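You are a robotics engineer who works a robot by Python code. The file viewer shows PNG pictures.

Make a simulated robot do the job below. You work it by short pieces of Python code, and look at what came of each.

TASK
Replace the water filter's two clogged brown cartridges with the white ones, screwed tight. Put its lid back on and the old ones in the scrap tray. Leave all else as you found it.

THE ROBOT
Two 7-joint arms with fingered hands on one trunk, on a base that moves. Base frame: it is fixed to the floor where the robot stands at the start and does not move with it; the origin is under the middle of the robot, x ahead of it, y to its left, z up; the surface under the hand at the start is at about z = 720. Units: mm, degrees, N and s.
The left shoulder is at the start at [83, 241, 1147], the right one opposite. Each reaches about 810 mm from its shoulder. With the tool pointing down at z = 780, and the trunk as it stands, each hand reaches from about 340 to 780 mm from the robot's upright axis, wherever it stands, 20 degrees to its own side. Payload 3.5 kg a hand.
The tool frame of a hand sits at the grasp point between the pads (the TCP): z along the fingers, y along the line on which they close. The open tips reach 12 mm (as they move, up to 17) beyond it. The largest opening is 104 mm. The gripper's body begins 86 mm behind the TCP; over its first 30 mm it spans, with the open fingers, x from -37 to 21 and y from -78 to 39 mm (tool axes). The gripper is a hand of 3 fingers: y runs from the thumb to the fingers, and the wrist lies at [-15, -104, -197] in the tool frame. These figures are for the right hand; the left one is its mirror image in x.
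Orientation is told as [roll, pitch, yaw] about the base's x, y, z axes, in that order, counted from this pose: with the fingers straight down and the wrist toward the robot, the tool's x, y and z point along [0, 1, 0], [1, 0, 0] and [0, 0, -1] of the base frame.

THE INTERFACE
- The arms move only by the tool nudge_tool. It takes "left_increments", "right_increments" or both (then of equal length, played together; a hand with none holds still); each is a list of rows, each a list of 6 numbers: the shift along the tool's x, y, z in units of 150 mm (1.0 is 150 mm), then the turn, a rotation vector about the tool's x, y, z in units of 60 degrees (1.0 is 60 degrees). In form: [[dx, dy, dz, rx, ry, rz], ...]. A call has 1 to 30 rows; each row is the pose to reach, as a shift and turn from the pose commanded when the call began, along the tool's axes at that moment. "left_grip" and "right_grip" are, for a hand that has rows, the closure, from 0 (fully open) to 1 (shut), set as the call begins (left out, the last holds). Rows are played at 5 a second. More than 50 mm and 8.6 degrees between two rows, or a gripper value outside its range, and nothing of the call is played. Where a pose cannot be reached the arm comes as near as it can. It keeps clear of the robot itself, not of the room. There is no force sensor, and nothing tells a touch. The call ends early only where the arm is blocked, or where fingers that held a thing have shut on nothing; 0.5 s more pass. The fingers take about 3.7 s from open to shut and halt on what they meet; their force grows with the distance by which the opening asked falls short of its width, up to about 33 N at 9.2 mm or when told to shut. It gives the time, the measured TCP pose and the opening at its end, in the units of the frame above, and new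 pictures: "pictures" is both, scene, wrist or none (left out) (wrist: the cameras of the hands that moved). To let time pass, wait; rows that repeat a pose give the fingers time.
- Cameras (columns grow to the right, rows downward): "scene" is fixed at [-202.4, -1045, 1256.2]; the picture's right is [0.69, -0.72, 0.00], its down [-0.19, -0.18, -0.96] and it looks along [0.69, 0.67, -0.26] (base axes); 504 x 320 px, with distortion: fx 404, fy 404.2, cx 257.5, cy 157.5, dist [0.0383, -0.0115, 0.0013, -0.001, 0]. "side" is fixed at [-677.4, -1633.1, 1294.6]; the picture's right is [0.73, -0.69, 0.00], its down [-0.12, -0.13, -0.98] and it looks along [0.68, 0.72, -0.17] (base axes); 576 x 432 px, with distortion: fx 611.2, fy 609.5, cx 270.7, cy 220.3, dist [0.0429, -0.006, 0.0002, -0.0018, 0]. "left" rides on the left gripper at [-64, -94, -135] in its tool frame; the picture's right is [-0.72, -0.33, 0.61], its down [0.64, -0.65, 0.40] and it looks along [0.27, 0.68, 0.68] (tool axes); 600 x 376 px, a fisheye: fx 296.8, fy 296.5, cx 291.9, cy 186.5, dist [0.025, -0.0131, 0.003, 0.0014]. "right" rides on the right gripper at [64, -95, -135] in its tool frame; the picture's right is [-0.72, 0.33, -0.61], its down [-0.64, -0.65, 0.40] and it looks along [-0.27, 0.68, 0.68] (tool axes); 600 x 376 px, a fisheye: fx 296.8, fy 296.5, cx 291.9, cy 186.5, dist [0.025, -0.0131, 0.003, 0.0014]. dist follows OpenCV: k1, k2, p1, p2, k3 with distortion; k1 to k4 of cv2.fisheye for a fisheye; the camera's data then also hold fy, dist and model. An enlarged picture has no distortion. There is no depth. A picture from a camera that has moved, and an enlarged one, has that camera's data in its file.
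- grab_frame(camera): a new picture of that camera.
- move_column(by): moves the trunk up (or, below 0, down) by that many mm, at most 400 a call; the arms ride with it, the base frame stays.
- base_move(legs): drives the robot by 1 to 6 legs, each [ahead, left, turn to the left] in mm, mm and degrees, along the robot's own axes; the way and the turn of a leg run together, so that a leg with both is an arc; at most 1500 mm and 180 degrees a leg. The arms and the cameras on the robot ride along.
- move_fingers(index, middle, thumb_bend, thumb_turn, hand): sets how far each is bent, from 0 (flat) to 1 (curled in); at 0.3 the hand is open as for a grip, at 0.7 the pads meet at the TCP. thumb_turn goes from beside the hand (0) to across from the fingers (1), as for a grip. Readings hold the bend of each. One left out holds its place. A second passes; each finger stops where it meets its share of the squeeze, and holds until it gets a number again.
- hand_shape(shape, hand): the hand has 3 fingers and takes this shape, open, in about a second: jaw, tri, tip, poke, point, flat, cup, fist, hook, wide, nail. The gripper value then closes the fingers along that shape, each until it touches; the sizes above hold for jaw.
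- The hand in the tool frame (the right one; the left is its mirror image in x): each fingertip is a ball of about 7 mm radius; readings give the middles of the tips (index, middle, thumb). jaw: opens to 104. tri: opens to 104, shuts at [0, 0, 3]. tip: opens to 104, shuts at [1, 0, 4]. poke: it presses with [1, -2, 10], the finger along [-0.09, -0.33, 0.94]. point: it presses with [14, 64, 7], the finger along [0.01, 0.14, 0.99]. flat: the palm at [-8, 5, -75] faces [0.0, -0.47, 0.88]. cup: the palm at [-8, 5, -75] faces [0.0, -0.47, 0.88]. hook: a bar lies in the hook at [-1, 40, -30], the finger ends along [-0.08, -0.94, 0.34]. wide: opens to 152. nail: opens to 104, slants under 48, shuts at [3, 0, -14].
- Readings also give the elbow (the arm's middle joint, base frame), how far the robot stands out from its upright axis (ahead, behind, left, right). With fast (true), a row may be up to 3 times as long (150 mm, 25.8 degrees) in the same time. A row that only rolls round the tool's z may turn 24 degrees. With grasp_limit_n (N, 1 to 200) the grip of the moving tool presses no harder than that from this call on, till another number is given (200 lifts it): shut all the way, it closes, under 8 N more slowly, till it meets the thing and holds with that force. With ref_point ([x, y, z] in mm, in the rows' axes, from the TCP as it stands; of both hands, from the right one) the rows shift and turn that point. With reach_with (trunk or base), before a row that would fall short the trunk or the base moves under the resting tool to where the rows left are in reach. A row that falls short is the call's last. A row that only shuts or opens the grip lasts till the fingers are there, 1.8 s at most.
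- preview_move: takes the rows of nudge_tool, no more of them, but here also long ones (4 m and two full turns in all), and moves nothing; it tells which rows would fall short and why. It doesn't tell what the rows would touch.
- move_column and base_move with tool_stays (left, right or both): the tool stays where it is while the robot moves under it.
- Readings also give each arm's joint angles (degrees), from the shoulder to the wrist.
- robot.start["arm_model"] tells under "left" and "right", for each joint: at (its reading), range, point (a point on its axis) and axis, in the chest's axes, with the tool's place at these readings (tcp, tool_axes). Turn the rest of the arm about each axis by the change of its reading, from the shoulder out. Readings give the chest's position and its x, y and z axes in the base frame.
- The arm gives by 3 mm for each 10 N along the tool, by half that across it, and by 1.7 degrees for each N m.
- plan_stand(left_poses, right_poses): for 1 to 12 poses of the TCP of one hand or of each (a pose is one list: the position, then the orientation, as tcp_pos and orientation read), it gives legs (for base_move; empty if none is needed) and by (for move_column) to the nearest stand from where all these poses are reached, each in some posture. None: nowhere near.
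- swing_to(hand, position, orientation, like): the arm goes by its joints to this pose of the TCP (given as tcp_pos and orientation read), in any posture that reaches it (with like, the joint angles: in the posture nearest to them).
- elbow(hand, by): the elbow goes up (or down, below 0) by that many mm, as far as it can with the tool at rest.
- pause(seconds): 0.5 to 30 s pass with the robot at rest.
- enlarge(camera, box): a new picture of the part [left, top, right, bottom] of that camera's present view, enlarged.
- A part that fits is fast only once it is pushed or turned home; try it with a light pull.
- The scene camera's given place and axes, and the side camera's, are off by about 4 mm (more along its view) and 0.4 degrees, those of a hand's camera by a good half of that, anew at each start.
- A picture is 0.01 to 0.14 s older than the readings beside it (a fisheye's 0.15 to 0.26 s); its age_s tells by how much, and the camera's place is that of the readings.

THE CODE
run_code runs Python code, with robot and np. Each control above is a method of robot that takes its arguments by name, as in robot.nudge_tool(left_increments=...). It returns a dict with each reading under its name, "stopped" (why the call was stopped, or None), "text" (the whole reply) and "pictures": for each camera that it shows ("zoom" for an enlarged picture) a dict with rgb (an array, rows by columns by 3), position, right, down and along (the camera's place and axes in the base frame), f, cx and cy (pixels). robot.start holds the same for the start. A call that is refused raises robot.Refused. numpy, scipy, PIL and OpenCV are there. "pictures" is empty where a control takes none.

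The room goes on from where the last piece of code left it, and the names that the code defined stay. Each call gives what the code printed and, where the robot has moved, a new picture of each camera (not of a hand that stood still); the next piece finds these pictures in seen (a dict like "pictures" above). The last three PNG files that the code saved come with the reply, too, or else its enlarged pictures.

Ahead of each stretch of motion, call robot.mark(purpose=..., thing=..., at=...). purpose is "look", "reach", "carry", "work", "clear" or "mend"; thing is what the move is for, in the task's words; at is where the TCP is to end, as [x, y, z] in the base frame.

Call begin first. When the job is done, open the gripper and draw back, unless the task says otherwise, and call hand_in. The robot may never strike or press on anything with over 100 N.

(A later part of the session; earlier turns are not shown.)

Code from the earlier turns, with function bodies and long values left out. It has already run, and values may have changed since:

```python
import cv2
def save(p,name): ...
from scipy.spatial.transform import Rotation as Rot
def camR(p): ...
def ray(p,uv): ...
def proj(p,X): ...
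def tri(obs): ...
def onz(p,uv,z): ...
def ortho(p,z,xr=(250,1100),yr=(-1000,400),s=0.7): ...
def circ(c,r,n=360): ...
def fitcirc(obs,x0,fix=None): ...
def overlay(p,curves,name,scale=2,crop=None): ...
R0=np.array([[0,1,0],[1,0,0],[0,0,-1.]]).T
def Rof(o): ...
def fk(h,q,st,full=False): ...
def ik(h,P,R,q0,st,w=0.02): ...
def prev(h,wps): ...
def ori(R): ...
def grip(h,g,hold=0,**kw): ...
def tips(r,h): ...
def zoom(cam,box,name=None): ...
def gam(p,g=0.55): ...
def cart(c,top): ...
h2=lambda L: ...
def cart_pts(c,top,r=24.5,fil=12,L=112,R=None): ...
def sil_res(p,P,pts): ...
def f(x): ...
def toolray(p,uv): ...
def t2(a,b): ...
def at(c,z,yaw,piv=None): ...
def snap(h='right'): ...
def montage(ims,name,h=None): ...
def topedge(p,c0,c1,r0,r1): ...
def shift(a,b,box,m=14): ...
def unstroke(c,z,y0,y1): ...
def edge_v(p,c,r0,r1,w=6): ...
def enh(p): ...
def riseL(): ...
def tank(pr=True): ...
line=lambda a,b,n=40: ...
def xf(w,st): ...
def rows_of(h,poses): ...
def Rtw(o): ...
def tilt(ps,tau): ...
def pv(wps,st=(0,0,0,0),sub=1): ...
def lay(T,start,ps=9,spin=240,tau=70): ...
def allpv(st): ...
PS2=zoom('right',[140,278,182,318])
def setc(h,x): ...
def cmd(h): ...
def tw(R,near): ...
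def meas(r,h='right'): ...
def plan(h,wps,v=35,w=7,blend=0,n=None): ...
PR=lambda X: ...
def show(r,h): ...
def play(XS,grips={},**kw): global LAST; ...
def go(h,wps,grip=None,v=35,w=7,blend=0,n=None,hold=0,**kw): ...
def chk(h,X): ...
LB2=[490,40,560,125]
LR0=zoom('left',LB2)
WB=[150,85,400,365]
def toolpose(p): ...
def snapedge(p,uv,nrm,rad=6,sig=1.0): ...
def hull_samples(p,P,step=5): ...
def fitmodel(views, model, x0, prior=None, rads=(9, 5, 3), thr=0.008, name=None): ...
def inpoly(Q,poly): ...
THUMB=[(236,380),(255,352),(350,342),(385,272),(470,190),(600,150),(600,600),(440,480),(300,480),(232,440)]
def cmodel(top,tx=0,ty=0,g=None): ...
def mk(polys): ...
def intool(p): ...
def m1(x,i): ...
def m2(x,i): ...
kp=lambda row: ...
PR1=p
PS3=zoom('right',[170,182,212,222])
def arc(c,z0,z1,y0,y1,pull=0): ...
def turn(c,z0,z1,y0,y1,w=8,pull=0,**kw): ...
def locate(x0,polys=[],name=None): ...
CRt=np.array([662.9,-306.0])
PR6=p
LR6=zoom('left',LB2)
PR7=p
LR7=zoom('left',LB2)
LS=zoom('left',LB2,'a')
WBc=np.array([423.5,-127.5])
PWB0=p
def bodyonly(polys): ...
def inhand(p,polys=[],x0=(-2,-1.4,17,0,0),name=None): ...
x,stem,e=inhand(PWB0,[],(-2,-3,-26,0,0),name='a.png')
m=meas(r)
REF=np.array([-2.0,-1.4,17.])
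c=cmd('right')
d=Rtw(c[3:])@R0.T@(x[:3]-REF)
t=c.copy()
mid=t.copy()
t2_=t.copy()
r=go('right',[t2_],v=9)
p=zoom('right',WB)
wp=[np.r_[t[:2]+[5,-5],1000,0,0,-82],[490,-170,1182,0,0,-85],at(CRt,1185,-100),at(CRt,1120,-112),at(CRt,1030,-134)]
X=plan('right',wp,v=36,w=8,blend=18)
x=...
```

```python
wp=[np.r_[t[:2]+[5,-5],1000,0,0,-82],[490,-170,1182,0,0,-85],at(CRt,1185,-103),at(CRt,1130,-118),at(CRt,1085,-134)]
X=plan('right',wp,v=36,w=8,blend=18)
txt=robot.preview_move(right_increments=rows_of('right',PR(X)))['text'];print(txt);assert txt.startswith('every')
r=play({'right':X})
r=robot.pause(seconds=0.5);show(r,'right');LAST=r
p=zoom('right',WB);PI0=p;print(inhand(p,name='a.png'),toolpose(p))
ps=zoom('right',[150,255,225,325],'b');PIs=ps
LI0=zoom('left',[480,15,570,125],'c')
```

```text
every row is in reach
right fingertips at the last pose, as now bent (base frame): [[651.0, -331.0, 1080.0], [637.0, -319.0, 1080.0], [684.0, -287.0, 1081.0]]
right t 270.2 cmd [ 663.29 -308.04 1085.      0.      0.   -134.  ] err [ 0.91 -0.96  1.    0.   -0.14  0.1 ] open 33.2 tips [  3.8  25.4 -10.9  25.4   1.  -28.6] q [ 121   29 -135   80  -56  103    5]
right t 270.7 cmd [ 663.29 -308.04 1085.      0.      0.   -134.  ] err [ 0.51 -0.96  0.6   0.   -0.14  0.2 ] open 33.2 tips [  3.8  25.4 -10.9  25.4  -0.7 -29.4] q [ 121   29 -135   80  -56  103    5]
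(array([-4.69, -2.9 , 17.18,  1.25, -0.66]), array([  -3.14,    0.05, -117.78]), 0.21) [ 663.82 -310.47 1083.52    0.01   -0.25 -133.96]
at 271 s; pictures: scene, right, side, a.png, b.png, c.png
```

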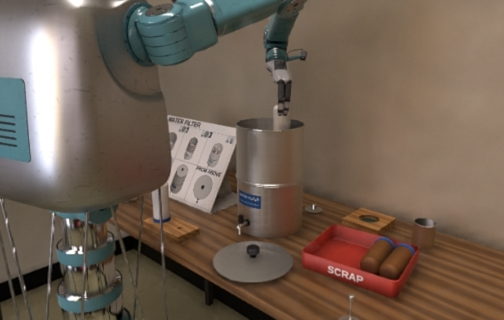

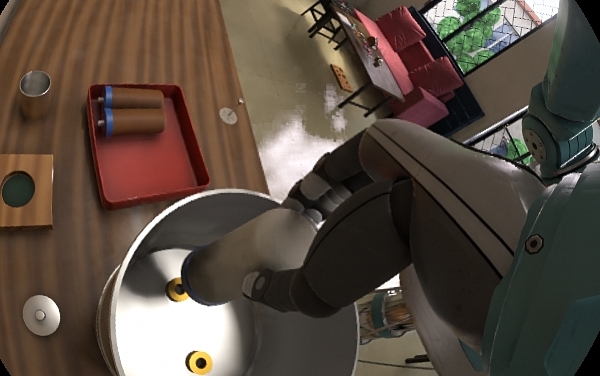

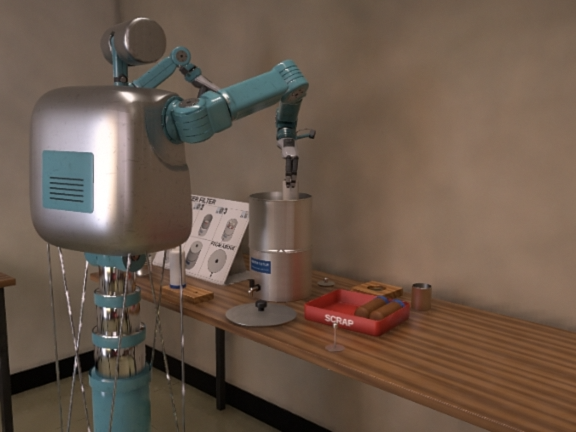

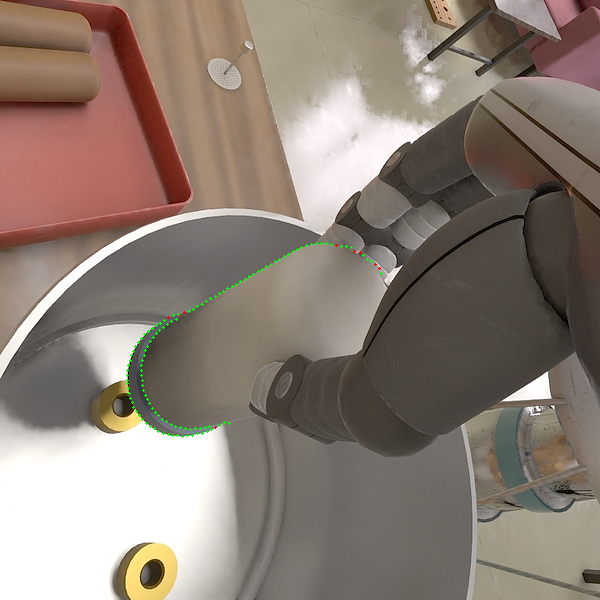

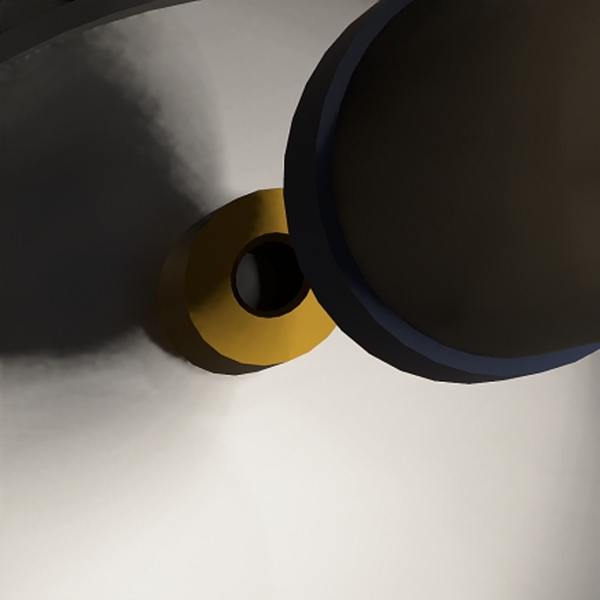

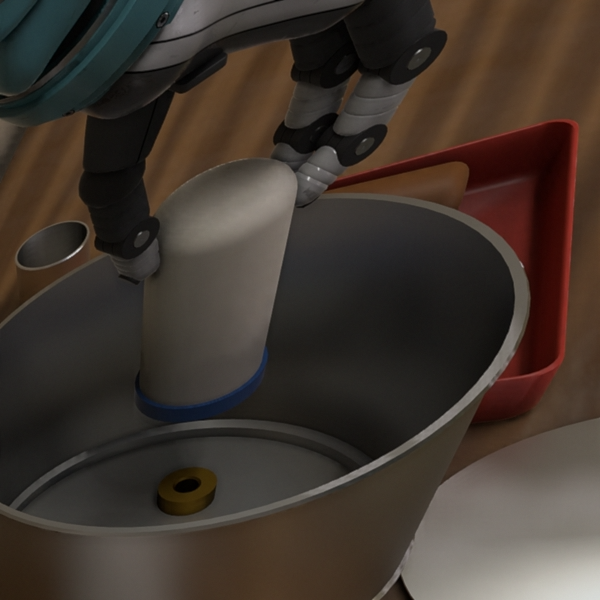

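```python
def brass(p,uv0,z,rr=13.9,keepf=None,name=None,rads=(8,4,2.5)):
    c=onz(p,uv0,z)
    x,e=fitmodel([(p,keepf or (lambda Q,k,pa,p:np.ones(len(Q),bool)))],lambda x,i:[circ([x[0],x[1],z],x[2],90),circ([x[0],x[1],z],x[2]*.482,90)],np.r_[c[:2],rr],rads=rads,name=name,thr=.004)
    return np.r_[x[:2],z],x[2],proj(p,[np.r_[x[:2],z]])[0]
PS4=zoom('right',[180,345,220,376]);
sL4=brass(PS4,proj(PS4,[onz(PI0,(152,573),888)])[0],888);sL3=brass(PS3,proj(PS3,[onz(PR1,(159,231),888)])[0],888);sL2=brass(PS2,(310,264),888)
print(sL4,sL3,sL2);print(tri([(PS4,sL4[2]),(PS3,sL3[2]),(PS2,sL2[2])]))
sR=brass(PIs,(272,274),888,keepf=lambda Q,k,pa,p:~inpoly(Q,[(275,0),(275,200),(300,290),(335,340),(600,400),(600,0)]),name='a.png');print('right socket',sR)
xi,stem,e=inhand(PI0);tp=toolpose(PI0);Rt=Rtw(tp[3:])@R0.T
print('stem',tp[:3]+Rt@stem,'top',tp[:3]+Rt@xi[:3])
sl=brass(LI0,(187,485),888,rads=(4,2));print('left cam socket',sl)
HAND=[(0,0),(600,0),(600,215),(300,215),(270,150),(170,190),(170,290),(0,290)]
xl,e=fitmodel([(LI0,bodyonly([HAND]))],lambda x,i:cmodel(np.r_[x,1101.5]),[665,-305],rads=(10,5),thr=.004)
xl,e=fitmodel([(LI0,mk([HAND]))],lambda x,i:cmodel(np.r_[x[:2],1101.5],x[2],x[3]),np.r_[xl,0,0],rads=(5,3,2),thr=.004,name='b.png')
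print('left cam top',xl,e,'stem',np.r_[xl[:2],1101.5]+Rot.from_rotvec(np.radians([xl[2],xl[3],0])).apply([0,0,-135]))
```

```text
(array([ 661.84, -219.41,  888.  ]), np.float64(13.807718907383986), array([318.53, 315.26])) (array([ 660.03, -219.05,  888.  ]), np.float64(13.830056883597805), array([326.06, 288.54])) (array([ 660.09, -216.97,  888.  ]), np.float64(13.85586188266096), array([310.78, 262.58]))
(array([ 660.9, -218. ,  884.9]), [0.8, 0.4, 0.5])
right socket (array([ 664.8 , -306.58,  888.  ]), np.float64(13.801122504544551), array([272.37, 274.36]))
stem [ 666.54 -308.22  965.75] top [ 664.91 -305.08 1100.7 ]
left cam socket (array([ 661.98, -304.98,  888.  ]), np.float64(13.77880279673657), array([186.52, 484.33]))
left cam top [ 661.16 -302.79   -0.66   -0.66] 0.26265188529526995 stem [ 662.72 -304.35  966.52]
at 271 s; pictures: a.png, b.png
```

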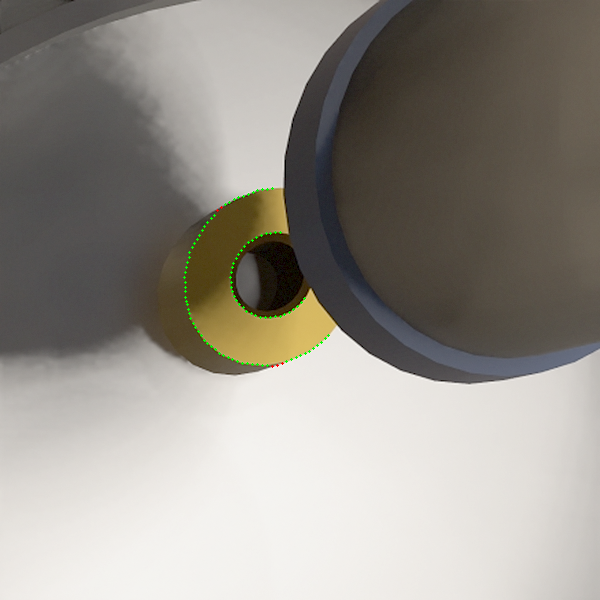

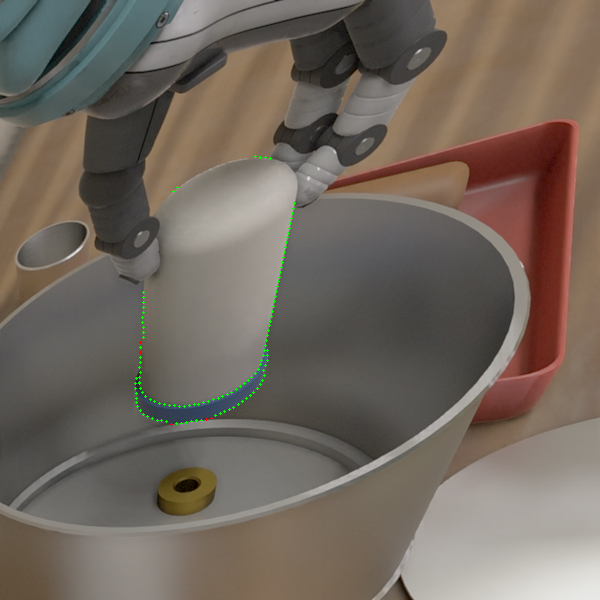

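```python
c=cmd('right');t=c+[0,-0.6,0,1.1,0.67,0];t[2]=1009
m_=t.copy();m_[2]=1040
r=go('right',[m_,t],v=14)
r=robot.pause(seconds=0.5);show(r,'right');LAST=r
def handcheck(other,name=None):
    p=zoom('right',WB);xi,stem,e=inhand(p,name=name,x0=XI);tp=toolpose(p);Rt=Rtw(tp[3:])@R0.T
    full=snap();u=proj(full,[np.r_[other,887]])[0];box=[int(u[0]-21),int(min(u[1]+20,376))-40,int(u[0]+21),int(min(u[1]+20,376))]
    ps=zoom('right',box);zs=887+(tp[2]-(cmd('right')[2]-.3));s=brass(ps,proj(ps,[np.r_[other,887]])[0],zs,rads=(25,10,4,2.5),name='b.png')
    st=tp[:3]+Rt@stem;top=tp[:3]+Rt@xi[:3];print('inhand',xi,e,'| stem-other socket',st-s[0],'r',round(s[1],2),'| bottom-top',st-top);return p,xi
XI=xi
print('wanted stem-other socket',sR[0]-sL4[0])
p,xi=handcheck(sL4[0][:2],'a.png')
HAND2=[(0,0),(600,0),(600,270),(335,270),(300,170),(180,215),(180,345),(0,345)]
def leftcheck(L,ztop,name=None):
    xl,e=fitmodel([(L,bodyonly([HAND2]))],lambda x,i:cmodel(np.r_[x,ztop]),[662,-305],rads=(12,5),thr=.004)
    xl,e=fitmodel([(L,mk([HAND2]))],lambda x,i:cmodel(np.r_[x[:2],ztop],x[2],x[3]),np.r_[xl,0,0],rads=(5,3,2),thr=.004,name=name)
    print('left cam top',xl,round(e,2),'stem',np.r_[xl[:2],ztop]+Rot.from_rotvec(np.radians([xl[2],xl[3],0])).apply([0,0,-135]),L['position'])
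def samepose(L,ref):
    q=dict(ref);q['rgb']=L['rgb'];return q
L=zoom('left',LB2);LI1=L
print('socket',brass(LS,(208,455),887,rads=(5,3,2))[0])
leftcheck(samepose(LR6,LS),1019.3);leftcheck(samepose(L,LS),1026)
for q in (LR6,L):print(shift(LS,q,(14,80,80,158),10),shift(LS,q,(470,330,590,430),8),shift(LS,q,(10,420,100,530),8))
montage([gam(LR7)['rgb'],gam(L)['rgb']],'c.png')
```

```text
right t 272.4 cmd [ 663.29 -308.64 1009.      1.1     0.67 -134.  ] err [-0.19 -0.66 -0.9  -0.13  0.34  0.1 ] open 32.9 tips [  5.7  25.3 -11.1  26.3  -1.7 -28. ] q [ 110   30 -132   77  -62   98    5]
right t 272.9 cmd [ 663.29 -308.64 1009.      1.1     0.67 -134.  ] err [-0.19 -0.66 -0.5  -0.06  0.27  0.1 ] open 32.9 tips [  5.7  25.3 -11.1  26.3  -1.7 -28. ] q [ 110   30 -132   78  -62   98    5]
wanted stem-other socket [  2.96 -87.16   0.  ]
inhand [-1.42 -4.58 16.54  1.74  1.07] 0.35 | stem-other socket [  2.66 -87.95   3.37] r 13.9 | bottom-top [   2.28    1.25 -134.97]
socket [ 662.19 -305.81  887.  ]
left cam top [ 662.06 -306.88    0.85   -0.06] 0.25 stem [ 662.21 -304.88  884.31] [ 570.9  102.4 1425.7]
left cam top [ 659.49 -304.75    0.45    0.16] 0.26 stem [ 659.11 -303.69  891.  ] [ 570.9  102.4 1425.7]
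[-2.15  4.89  2.94] [ 0.06 -0.94  9.96] [ 2.69 -0.24  4.93]
[11.02 -5.7   2.16] [1.22 0.13 9.93] [ 1.69 -0.27  7.01]
at 273 s; pictures: scene, right, side, a.png, b.png, c.png
```

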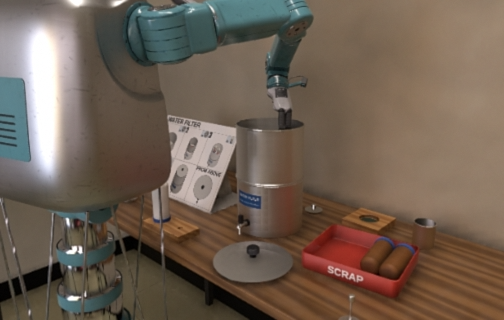

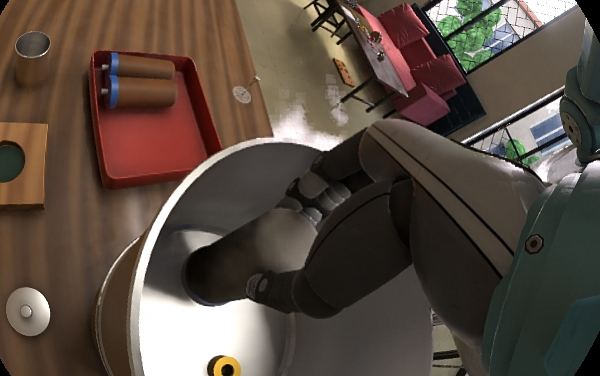

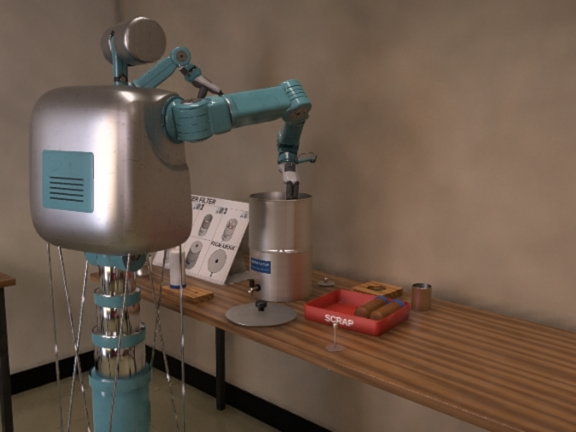

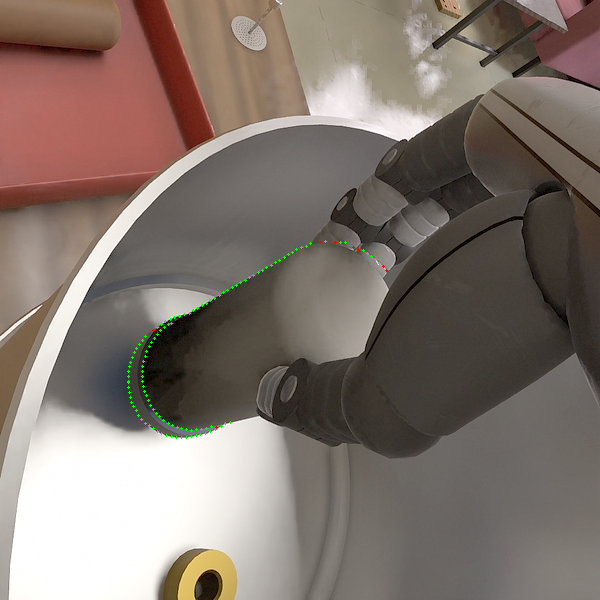

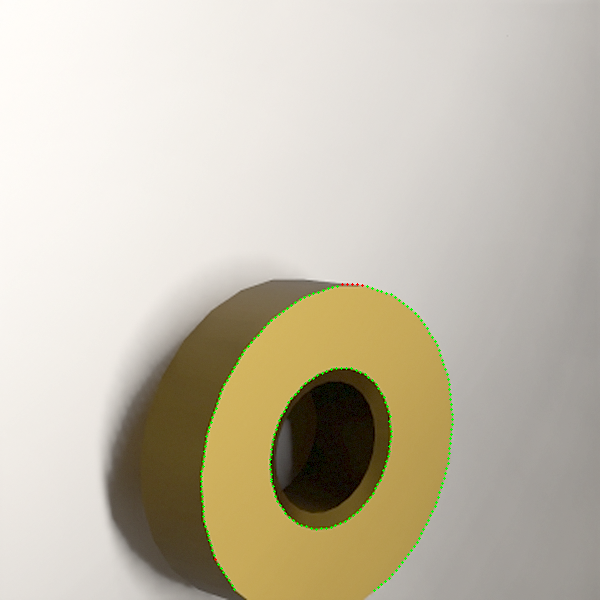

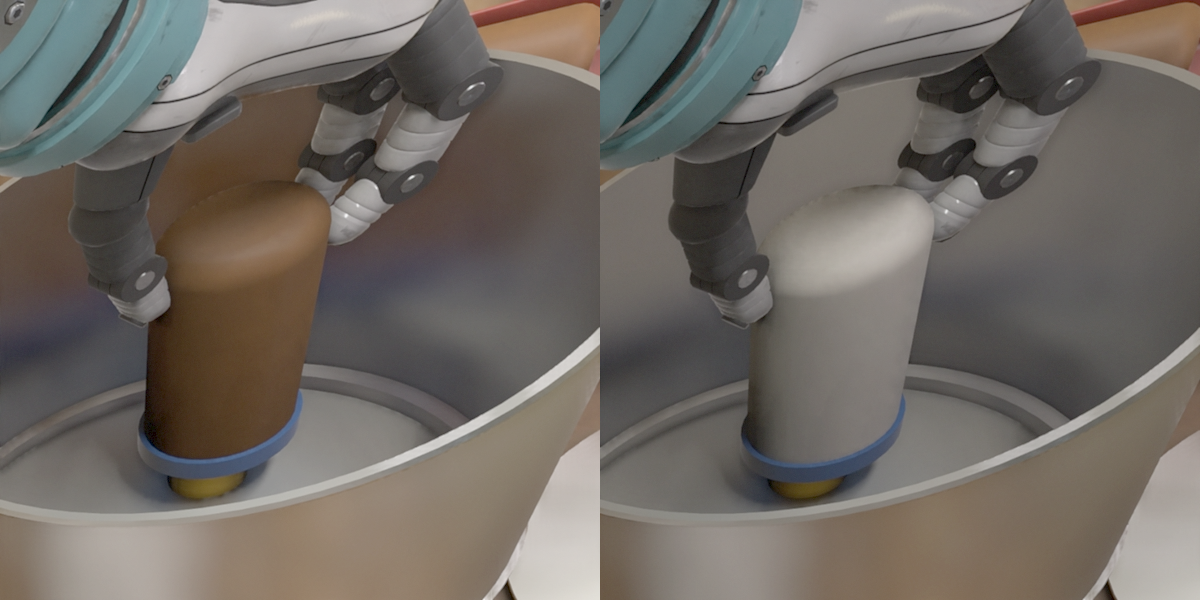

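```python
def relR(pH,L,xi0):
    xi,stem,e=inhand(pH,x0=xi0);tp=toolpose(pH);Rt=Rtw(tp[3:])@R0.T;Rc=Rot.from_rotvec(np.radians([xi[3],xi[4],0]))
    col=tp[:3]+Rt@(xi[:3]+Rc.apply([0,0,-115]));zs=tp[2]-(ZT-887)
    s=brass(pH,proj(pH,[np.r_[tp[:2]+[-1.3,89.5],zs]])[0],zs,rads=(9,5,2.5));sock=s[0]+np.r_[(sR[0]-sL4[0])[:2],0]
    q=samepose(L,LS)
    xl,e=fitmodel([(q,bodyonly([HAND2]))],lambda x,i:cmodel(np.r_[x,ZT+16]),[662,-305],rads=(12,5),thr=.004)
    xl,e=fitmodel([(q,mk([HAND2]))],lambda x,i:cmodel(np.r_[x[:2],ZT+16],x[2],x[3]),np.r_[xl,0,0],rads=(5,3,2),thr=.004)
    coll=np.r_[xl[:2],ZT+16]+Rot.from_rotvec(np.radians([xl[2],xl[3],0])).apply([0,0,-115])
    rim,e=fitmodel([(q,lambda Q,k,pa,p:Q[:,1]>300)],lambda x,i:[circ([x[0],x[1],1038],RIML[2],180)],RIML[:2],rads=(4,2))
    sl=SLL+np.r_[rim-RIML[:2],0]
    A=np.zeros((3,3));b=np.zeros(3)
    for o,P in ((pH['position']-sock,col-sock),(q['position']-sl,coll-sl)):
        d=(P-o)/np.linalg.norm(P-o);M=np.eye(3)-np.outer(d,d);A+=M;b+=M@o
    X=np.linalg.solve(A,b)-[0,0,8];print('collar bottom rel. socket',X,'| hand only',col-sock-[0,0,8],'left only',coll-sl-[0,0,8],'r',round(s[1],2),'rim',rim-RIML[:2],'tiltL',xl[2:],'inhand',xi);return X
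c0=fitcirc([(LS,[(5,505),(100,514),(200,511),(300,493),(400,456),(500,402),(590,335),(420,55),(200,91),(60,157)])],[662,-262,1038,97],{2:1038})[0]
RIML,e=fitmodel([(LS,lambda Q,k,pa,p:np.ones(len(Q),bool))],lambda x,i:[circ([x[0],x[1],1038],x[2],180)],c0[[0,1,3]],rads=(3,2));print(c0,RIML,e)
RIML[:2],e=fitmodel([(LS,lambda Q,k,pa,p:Q[:,1]>300)],lambda x,i:[circ([x[0],x[1],1038],RIML[2],180)],RIML[:2],rads=(3,2))
SLL=brass(LS,(208,455),887,rads=(5,3,2))[0]
ZT=1003.8;relR(PR6,LR6,(-3,0,15,0,0));ZT=1008;relR(PR7,LR7,(-2,-1.5,16.4,0,0));ZT=1008.3;relR(p,LI1,XI)
t=cmd('right')+[1.6,1.4,0,-.2,-.2,0]
r=go('right',[t],n=1);r=robot.pause(seconds=0.5);show(r,'right')
p=zoom('right',WB);L=zoom('left',LB2);X=relR(p,L,XI);montage([gam(LR6)['rgb'],gam(L)['rgb']],'c.png')
```

```text
[ 661.6 -264.1 1038.    99.6] [ 661.27 -264.88   99.29] 0.08122583980529896
collar bottom rel. socket [ 1.24 -0.29  6.34] | hand only [1.6  0.42 4.65] left only [-0.18  1.23  9.81] r 13.82 rim [ 0.12 -0.28] tiltL [ 0.72 -0.08] inhand [ 1.44 -3.21 10.63  1.72  3.09]
collar bottom rel. socket [ 0.37 -2.36 11.16] | hand only [ 0.87 -1.73 10.19] left only [-0.81 -1.11 14.03] r 13.88 rim [-0.33 -0.28] tiltL [1.22 0.08] inhand [ 3.18 -3.97 11.92  1.72  3.45]
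collar bottom rel. socket [-2.16 -0.79 12.12] | hand only [-0.95 -0.71 14.97] left only [-2.41  1.15 14.31] r 13.85 rim [-0.38 -0.28] tiltL [0.88 0.18] inhand [-1.42 -4.58 16.54  1.74  1.07]
right t 273.5 cmd [ 664.89 -307.24 1009.      0.9     0.47 -134.  ] err [ 0.01 -0.36 -1.   -0.2   0.11  0.2 ] open 32.9 tips [  5.7  25.3 -11.1  26.3  -0.5 -29.5] q [ 109   30 -132   77  -62   98    5]
right t 274.0 cmd [ 664.89 -307.24 1009.      0.9     0.47 -134.  ] err [ 0.01 -0.56 -1.   -0.2   0.11  0.1 ] open 32.9 tips [  5.7  25.3 -11.1  26.3  -0.5 -29.5] q [ 109   30 -132   77  -62   98    5]
collar bottom rel. socket [ 1.32 -0.27 11.46] | hand only [ 2.64 -0.2  14.72] left only [ 1.    2.24 14.3 ] r 13.89 rim [-0.33 -0.24] tiltL [ 0.34 -0.13] inhand [-2.31 -3.79 16.35  1.58  0.54]
at 274 s; pictures: scene, side, c.png
```

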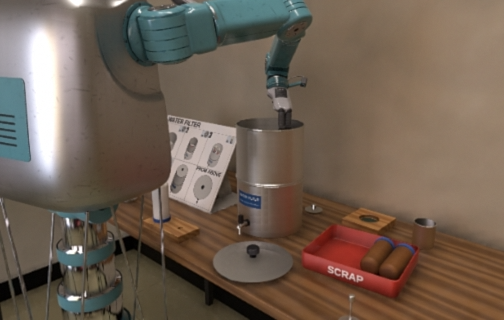

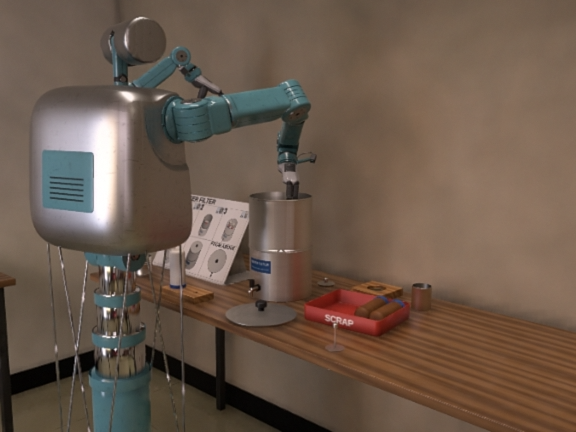

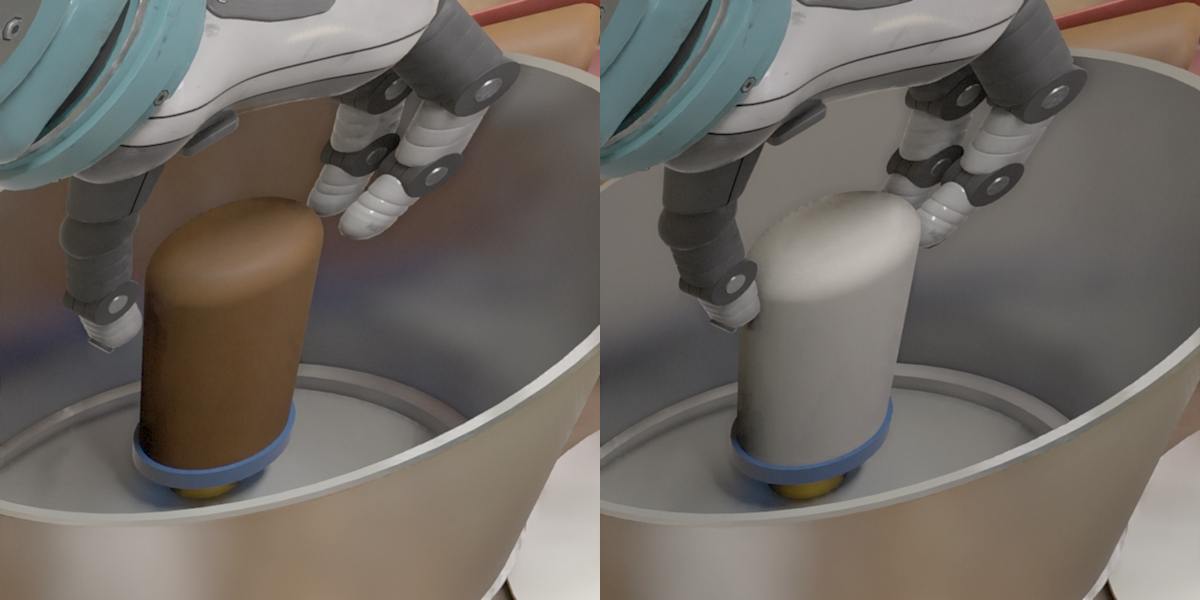

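```python
t=cmd('right');t[2]=1002.8
r=go('right',[t],v=1.6);r=robot.pause(seconds=0.5);show(r,'right')
p=zoom('right',WB);L=zoom('left',LB2);ZT=1003.8;X=relR(p,L,XI);montage([gam(LR6)['rgb'],gam(L)['rgb'],gam(p)['rgb']],'c.png');LI2=L;print(toolpose(p));tank();
```

```text
right t 275.2 cmd [ 664.89 -307.24 1002.8     0.9     0.47 -134.  ] err [ 0.21 -0.66  1.4  -0.2   0.11  0.2 ] open 32.9 tips [  5.7  25.3 -11.1  26.3   0.2 -29.2] q [ 109   30 -132   77  -62   98    5]
right t 275.7 cmd [ 664.89 -307.24 1002.8     0.9     0.47 -134.  ] err [ 0.21 -0.66  1.4  -0.27  0.04  0.2 ] open 32.9 tips [  5.7  25.3 -11.1  26.3   0.2 -29.2] q [ 109   30 -132   76  -62   98    5]
collar bottom rel. socket [-0.04  0.02  8.69] | hand only [0.26 0.11 9.2 ] left only [-0.28  0.85  9.82] r 13.79 rim [0.77 0.54] tiltL [1.01 0.12] inhand [-2.95 -2.88 15.36  0.98  0.01]
[ 664.33 -309.84 1004.17    0.57    0.62 -133.86]
tank px(~mm) rimR,rimL,label,tap [-2.78  0.19] [-3.03 -0.19] [-1.14  0.03] [-1.24 -0.05]
at 276 s; pictures: scene, side, c.png
```

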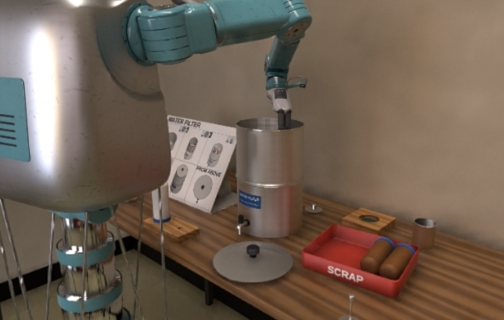

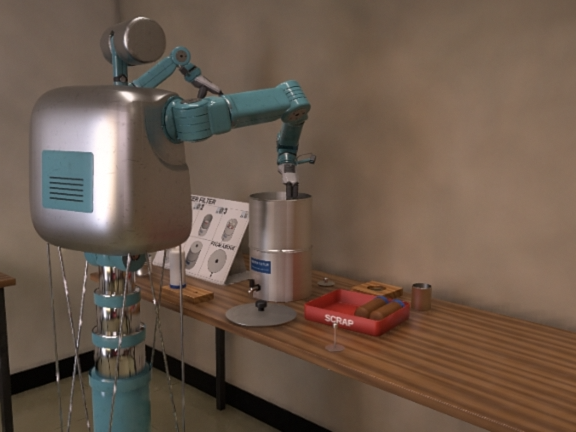

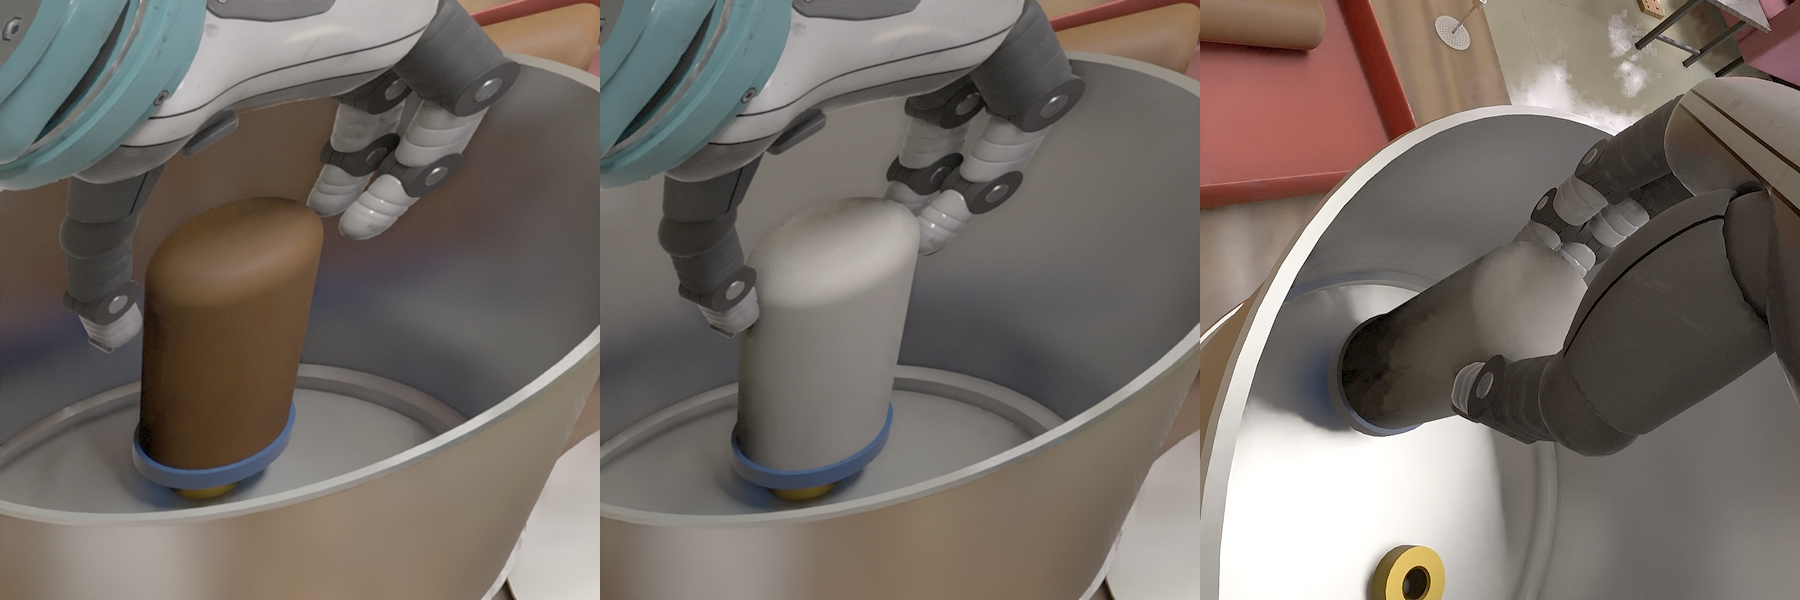

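```python
def rigid(axis,dth,dz):
    c=cmd('right');out=[]
    for s in np.linspace(0,1,41)[1:]:
        a=np.radians(dth*s);M=np.array([[np.cos(a),-np.sin(a)],[np.sin(a),np.cos(a)]])
        out.append(np.r_[axis+M@(c[:2]-axis),c[2]+dz*s,M@c[3:5],c[5]+dth*s])
    return out
robot.mark(purpose='work',thing='first white cartridge',at=[float(v) for v in at(CRt,994,-250)[:3]])
r=go('right',rigid(np.array([664.0,-304.2]),-166,-1.2),w=6.5)
r=robot.pause(seconds=0.5);show(r,'right');tank()
L=zoom('left',LB2);p=zoom('right',WB);montage([gam(LI2)['rgb'],gam(L)['rgb'],gam(p)['rgb']],'c.png')
def gapR(L):
    im=cv2.GaussianBlur(L['rgb'].astype(float),(0,0),1.0);b=((im[...,2]-im[...,0])/(im.sum(2)+3))[440:500,195:215].mean(1);g=np.gradient(b);i=g.argmax()
    a=440+i+(g[i-1]-g[i+1])/(2*(g[i-1]-2*g[i]+g[i+1]))
    s=im.sum(2)[505:530,60:110].mean(1);g=np.gradient(s);i=g[1:-1].argmax()+1;rim=505+i+(g[i-1]-g[i+1])/(2*(g[i-1]-2*g[i]+g[i+1]))
    return round(a,2),round(rim,2),round(rim-a,2)
for nm in ['LR0','LR6','LR7','LI2','L']:print(nm,*gapR(globals()[nm]))
```

```text
right t 281.5 cmd [ 662.4  -301.46 1001.6    -0.76   -0.67 -300.  ] err [-1.3  -0.84  2.    0.23 -0.06  0.2 ] open 32.9 tips [  5.7  25.3 -12.   25.3  -0.3 -30.2] q [ 110   74 -124  113  -89   34  172]
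right t 282.0 cmd [ 662.4  -301.46 1001.6    -0.76   -0.67 -300.  ] err [-1.3  -0.74  2.    0.27  0.03  0.1 ] open 32.9 tips [  5.7  25.3 -12.   25.3  -1.6 -29.9] q [ 110   74 -124  113  -89   34  172]
tank px(~mm) rimR,rimL,label,tap [-3.05  0.18] [-3.06 -0.2 ] [-1.14  0.01] [-1.22 -0.04]
LR0 479.3 514.36 35.06
LR6 467.66 512.21 44.56
LR7 457.46 512.15 54.69
LI2 469.41 514.16 44.75
L 471.96 515.31 43.35
at 282 s; pictures: scene, right, side, c.png
```

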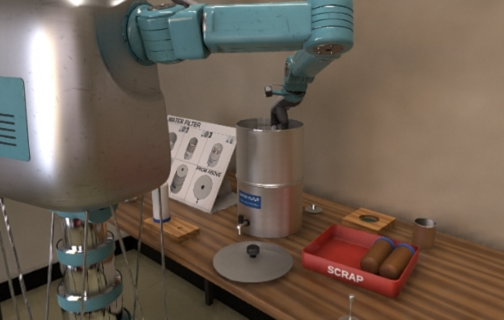

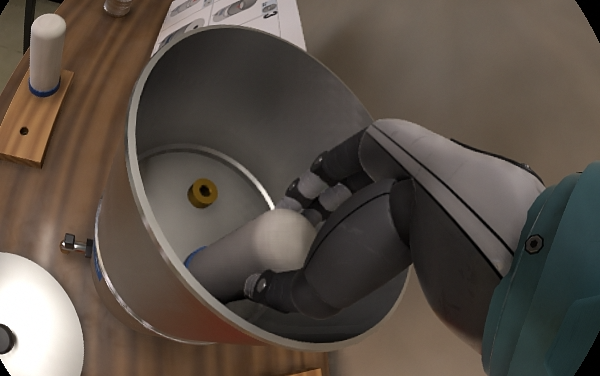

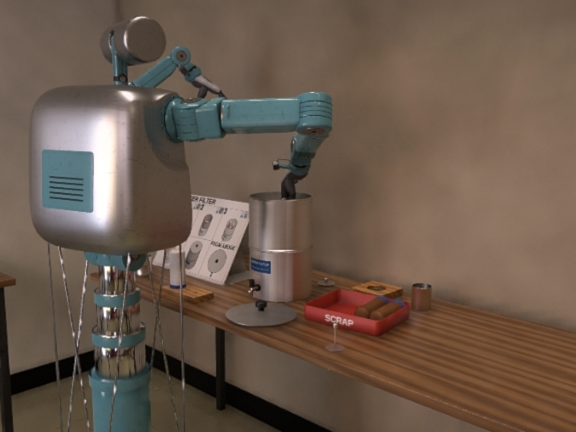

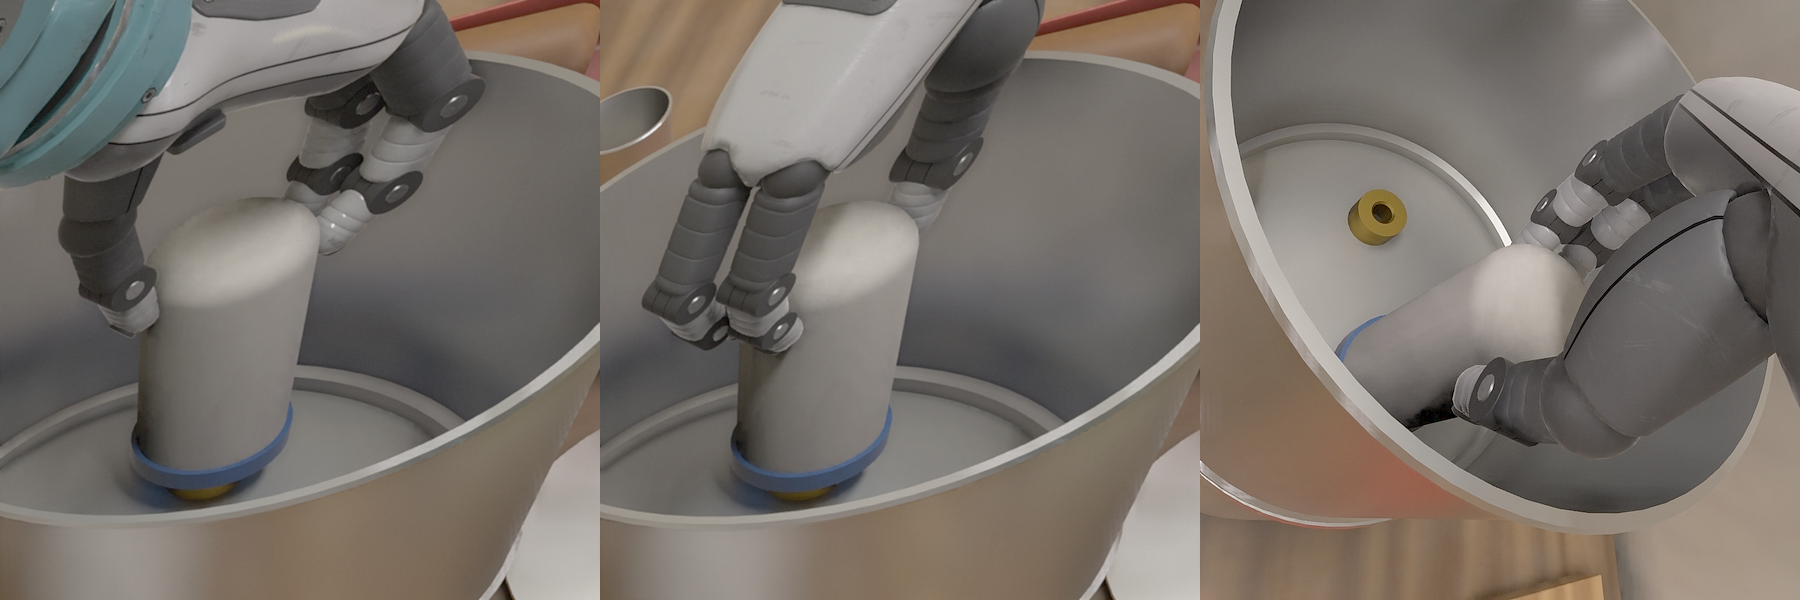

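```python
r=grip('right',0.455);L=zoom('left',LB2);print(*gapR(L))
p=zoom('right',WB);montage([gam(L)['rgb'],gam(p)['rgb']],'c.png')
assert abs(gapR(L)[2]-43.35)<1
CRt=np.array([663.3,-305.2]);z=1002.0
r=turn(CRt,1001.6,z,-300,-134)
r=grip('right',1.0);p=zoom('right',WB);print(inhand(p))
r=turn(CRt,z,z-1.6,-134,-300,w=7.5);z-=1.38
r=grip('right',0.455);L=zoom('left',LB2);print(*gapR(L));tank();
```

```text
right t 283.5 cmd [ 662.4  -301.46 1001.6    -0.76   -0.67 -300.  ] err [-0.9   0.66 -0.8   0.14 -0.01  0.3 ] open 56.4 tips [  5.4  34.8 -12.4  34.7   0.  -36.7] q [ 110   73 -124  113  -89   34  172]
471.27 514.16 42.88
right t 288.4 cmd [ 663.69 -307.24 1002.      0.      0.   -134.  ] err [-0.09  0.24 -0.1   0.07  0.07  0.2 ] open 56.3 tips [  5.4  34.8 -12.4  34.7   0.  -36.7] q [ 100   35 -115   77  -74  106   10]
right t 290.0 cmd [ 663.69 -307.24 1002.      0.      0.   -134.  ] err [-0.39  0.34 -0.1   0.14  0.    0.1 ] open 34.8 tips [  7.2  25.6 -11.5  26.4   0.5 -30.4] q [ 100   35 -115   77  -74  106   10]
(array([-3.32, -1.92, 17.16,  0.14,  0.04]), array([  -3.41,   -1.59, -117.84]), 0.24)
right t 295.3 cmd [ 662.43 -303.31 1000.4     0.      0.   -300.  ] err [ 0.97  0.81 -0.1  -0.05 -0.09 -0.1 ] open 34.8 tips [  6.6  24.8 -10.8  25.2   0.9 -30.1] q [ 112   73 -126  112  -87   33  170]
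right t 296.6 cmd [ 662.43 -303.31 1000.4     0.      0.   -300.  ] err [ 0.87  0.01 -1.2  -0.05 -0.09 -0.1 ] open 57.3 tips [  6.9  36.1 -11.   35.8   0.6 -36.9] q [ 112   74 -126  112  -86   33  170]
472.97 513.83 40.87
tank px(~mm) rimR,rimL,label,tap [-2.93  0.2 ] [-2.9  -0.23] [-1.12  0.01] [-1.14 -0.08]
at 297 s; pictures: scene, right, side, c.png
```

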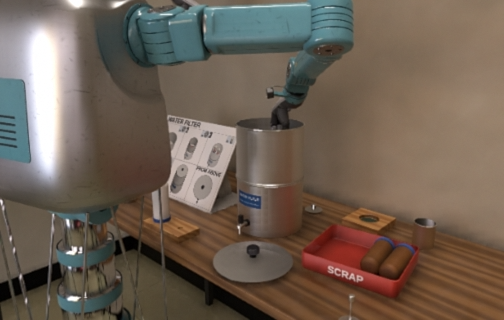

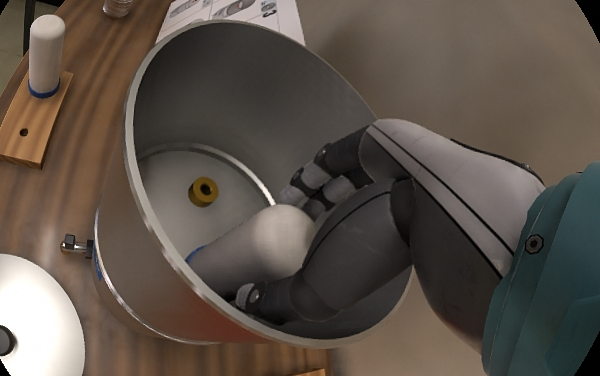

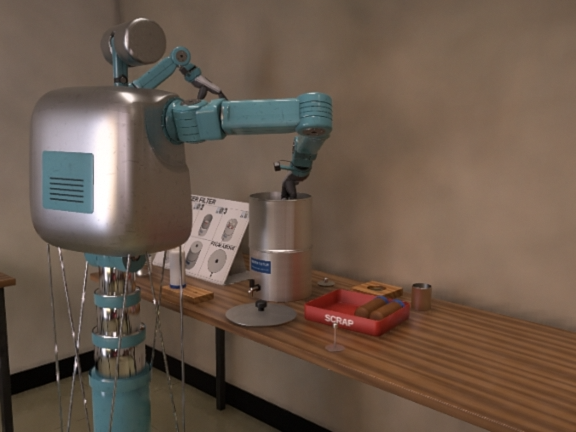

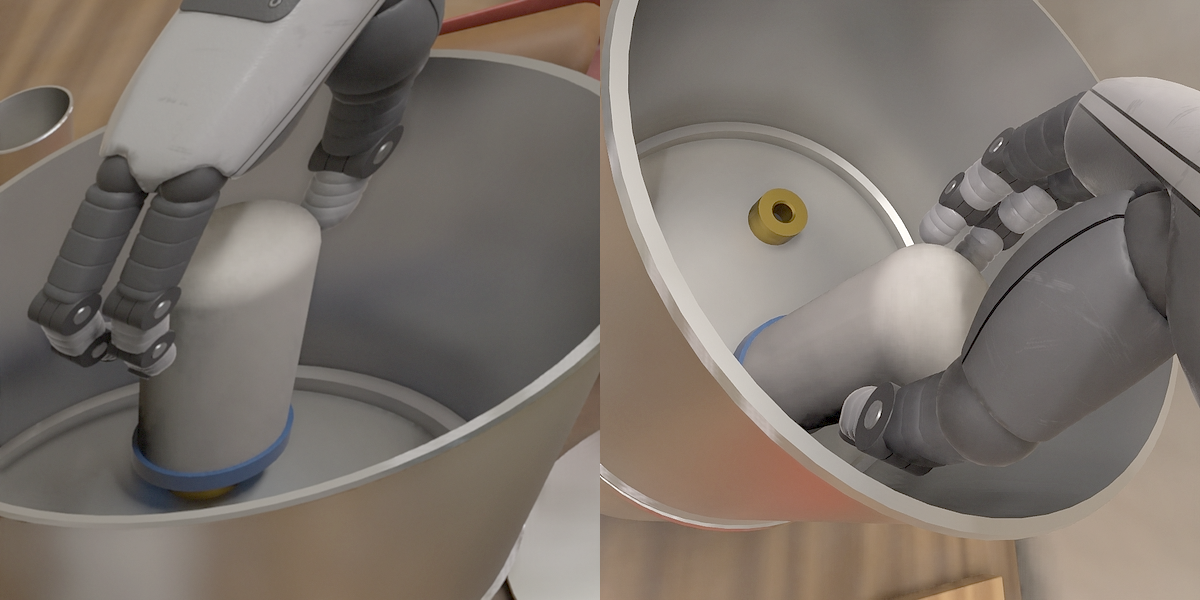

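```python
CRt=np.array([663.6,-305.0]);s0=tank(False)['s'];g0=gapR(L)[2]
for k in (3,4,5):
    r=turn(CRt,cmd('right')[2],z,-300,-134)
    r=grip('right',1.0)
    r=turn(CRt,z,z-1.6,-134,-300,w=7.5);z-=1.38
    r=grip('right',0.455);L=zoom('left',LB2);g=gapR(L)[2];print('gap',g);F=tank()
    if np.abs(F['s']-s0).max()>1.8 or not 1.2<g0-g<3:break
    g0=g
print(k,z);LT5=L;montage([gam(LR0)['rgb'],gam(L)['rgb']],'c.png')
```

```text
right t 301.4 cmd [ 663.99 -307.04 1000.62    0.      0.   -134.  ] err [-1.49 -0.16 -0.62 -0.07  0.07  0.  ] open 57.3 tips [  5.9  36.  -11.   35.8   0.6 -37.1] q [ 100   34 -116   77  -73  106   10]
right t 303.2 cmd [ 663.99 -307.04 1000.62    0.      0.   -134.  ] err [-0.59 -2.06 -1.32 -0.07  0.07  0.1 ] open 35.1 tips [  6.2  25.  -12.2  24.7   0.5 -30.5] q [ 100   34 -116   77  -74  106   10]
right t 308.6 cmd [ 662.73 -303.11  999.02    0.      0.   -300.  ] err [ 0.57  0.61 -1.42 -0.1  -0.17 -0.2 ] open 34.1 tips [  6.2  25.  -12.2  24.7   0.2 -30.2] q [ 112   73 -127  112  -86   33  170]
right t 310.0 cmd [ 662.73 -303.11  999.02    0.      0.   -300.  ] err [ 0.27  0.61 -1.32 -0.05 -0.09 -0.2 ] open 56.0 tips [  5.9  35.  -10.4  35.1  -0.5 -36.9] q [ 112   73 -127  112  -86   33  170]
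gap 38.93
tank px(~mm) rimR,rimL,label,tap [-2.34  0.19] [-2.41 -0.18] [-1.1  0. ] [-1.11 -0.07]
right t 314.8 cmd [ 663.99 -307.04  999.24    0.      0.   -134.  ] err [ 0.21  0.04 -0.64 -0.    0.14  0.3 ] open 56.5 tips [  5.9  35.  -10.4  35.1   0.1 -36.7] q [  98   35 -114   77  -75  106   10]
right t 316.3 cmd [ 663.99 -307.04  999.24    0.      0.   -134.  ] err [ 0.41  0.04 -0.74 -0.07  0.07  0.2 ] open 34.9 tips [  6.5  26.  -11.1  26.3  -0.4 -29.8] q [  98   35 -114   77  -75  106   10]
right t 321.4 cmd [ 662.73 -303.11  997.64    0.      0.   -300.  ] err [ 0.77  0.01 -1.34 -0.07  0.27 -0.1 ] open 33.6 tips [  6.5  26.3 -10.9  25.3   1.6 -29.6] q [ 107   73 -122  111  -87   34  170]
right t 322.7 cmd [ 662.73 -303.11  997.64    0.      0.   -300.  ] err [ 0.37  0.91 -1.54 -0.21  0.24 -0.1 ] open 57.6 tips [  5.5  34.7 -12.2  34.7   0.4 -36.4] q [ 107   73 -122  111  -87   34  170]
gap 37.13
tank px(~mm) rimR,rimL,label,tap [-3.29  0.16] [-3.23 -0.2 ] [-1.15  0.01] [-1.21 -0.04]
right t 327.6 cmd [ 663.99 -307.04  997.86    0.      0.   -134.  ] err [-0.69  0.14 -0.76  0.21  0.22  0.3 ] open 57.6 tips [  5.5  34.7 -12.2  34.7   0.4 -36.4] q [  98   35 -114   77  -75  106   10]
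right t 329.2 cmd [ 663.99 -307.04  997.86    0.      0.   -134.  ] err [-0.69  0.04 -1.26  0.14  0.14  0.2 ] open 34.8 tips [  6.7  25.3 -10.6  25.8  -0.1 -29.2] q [  98   35 -114   77  -75  106   10]
right t 334.3 cmd [ 662.73 -303.11  996.26    0.      0.   -300.  ] err [-0.33  1.01  0.24 -0.05 -0.09  0.2 ] open 34.0 tips [  6.7  25.3 -10.9  24.8   2.1 -29.5] q [ 110   73 -125  112  -86   33  170]
right t 335.6 cmd [ 662.73 -303.11  996.26    0.      0.   -300.  ] err [ 0.47 -0.49 -0.46 -0.05 -0.09  0.2 ] open 57.2 tips [  6.9  35.5 -10.   35.4   1.  -37.2] q [ 110   73 -125  112  -86   33  169]
gap 35.64
tank px(~mm) rimR,rimL,label,tap [-2.99  0.13] [-2.88 -0.27] [-1.13  0.  ] [-1.19 -0.11]
5 996.48
at 336 s; pictures: scene, right, side, c.png
```

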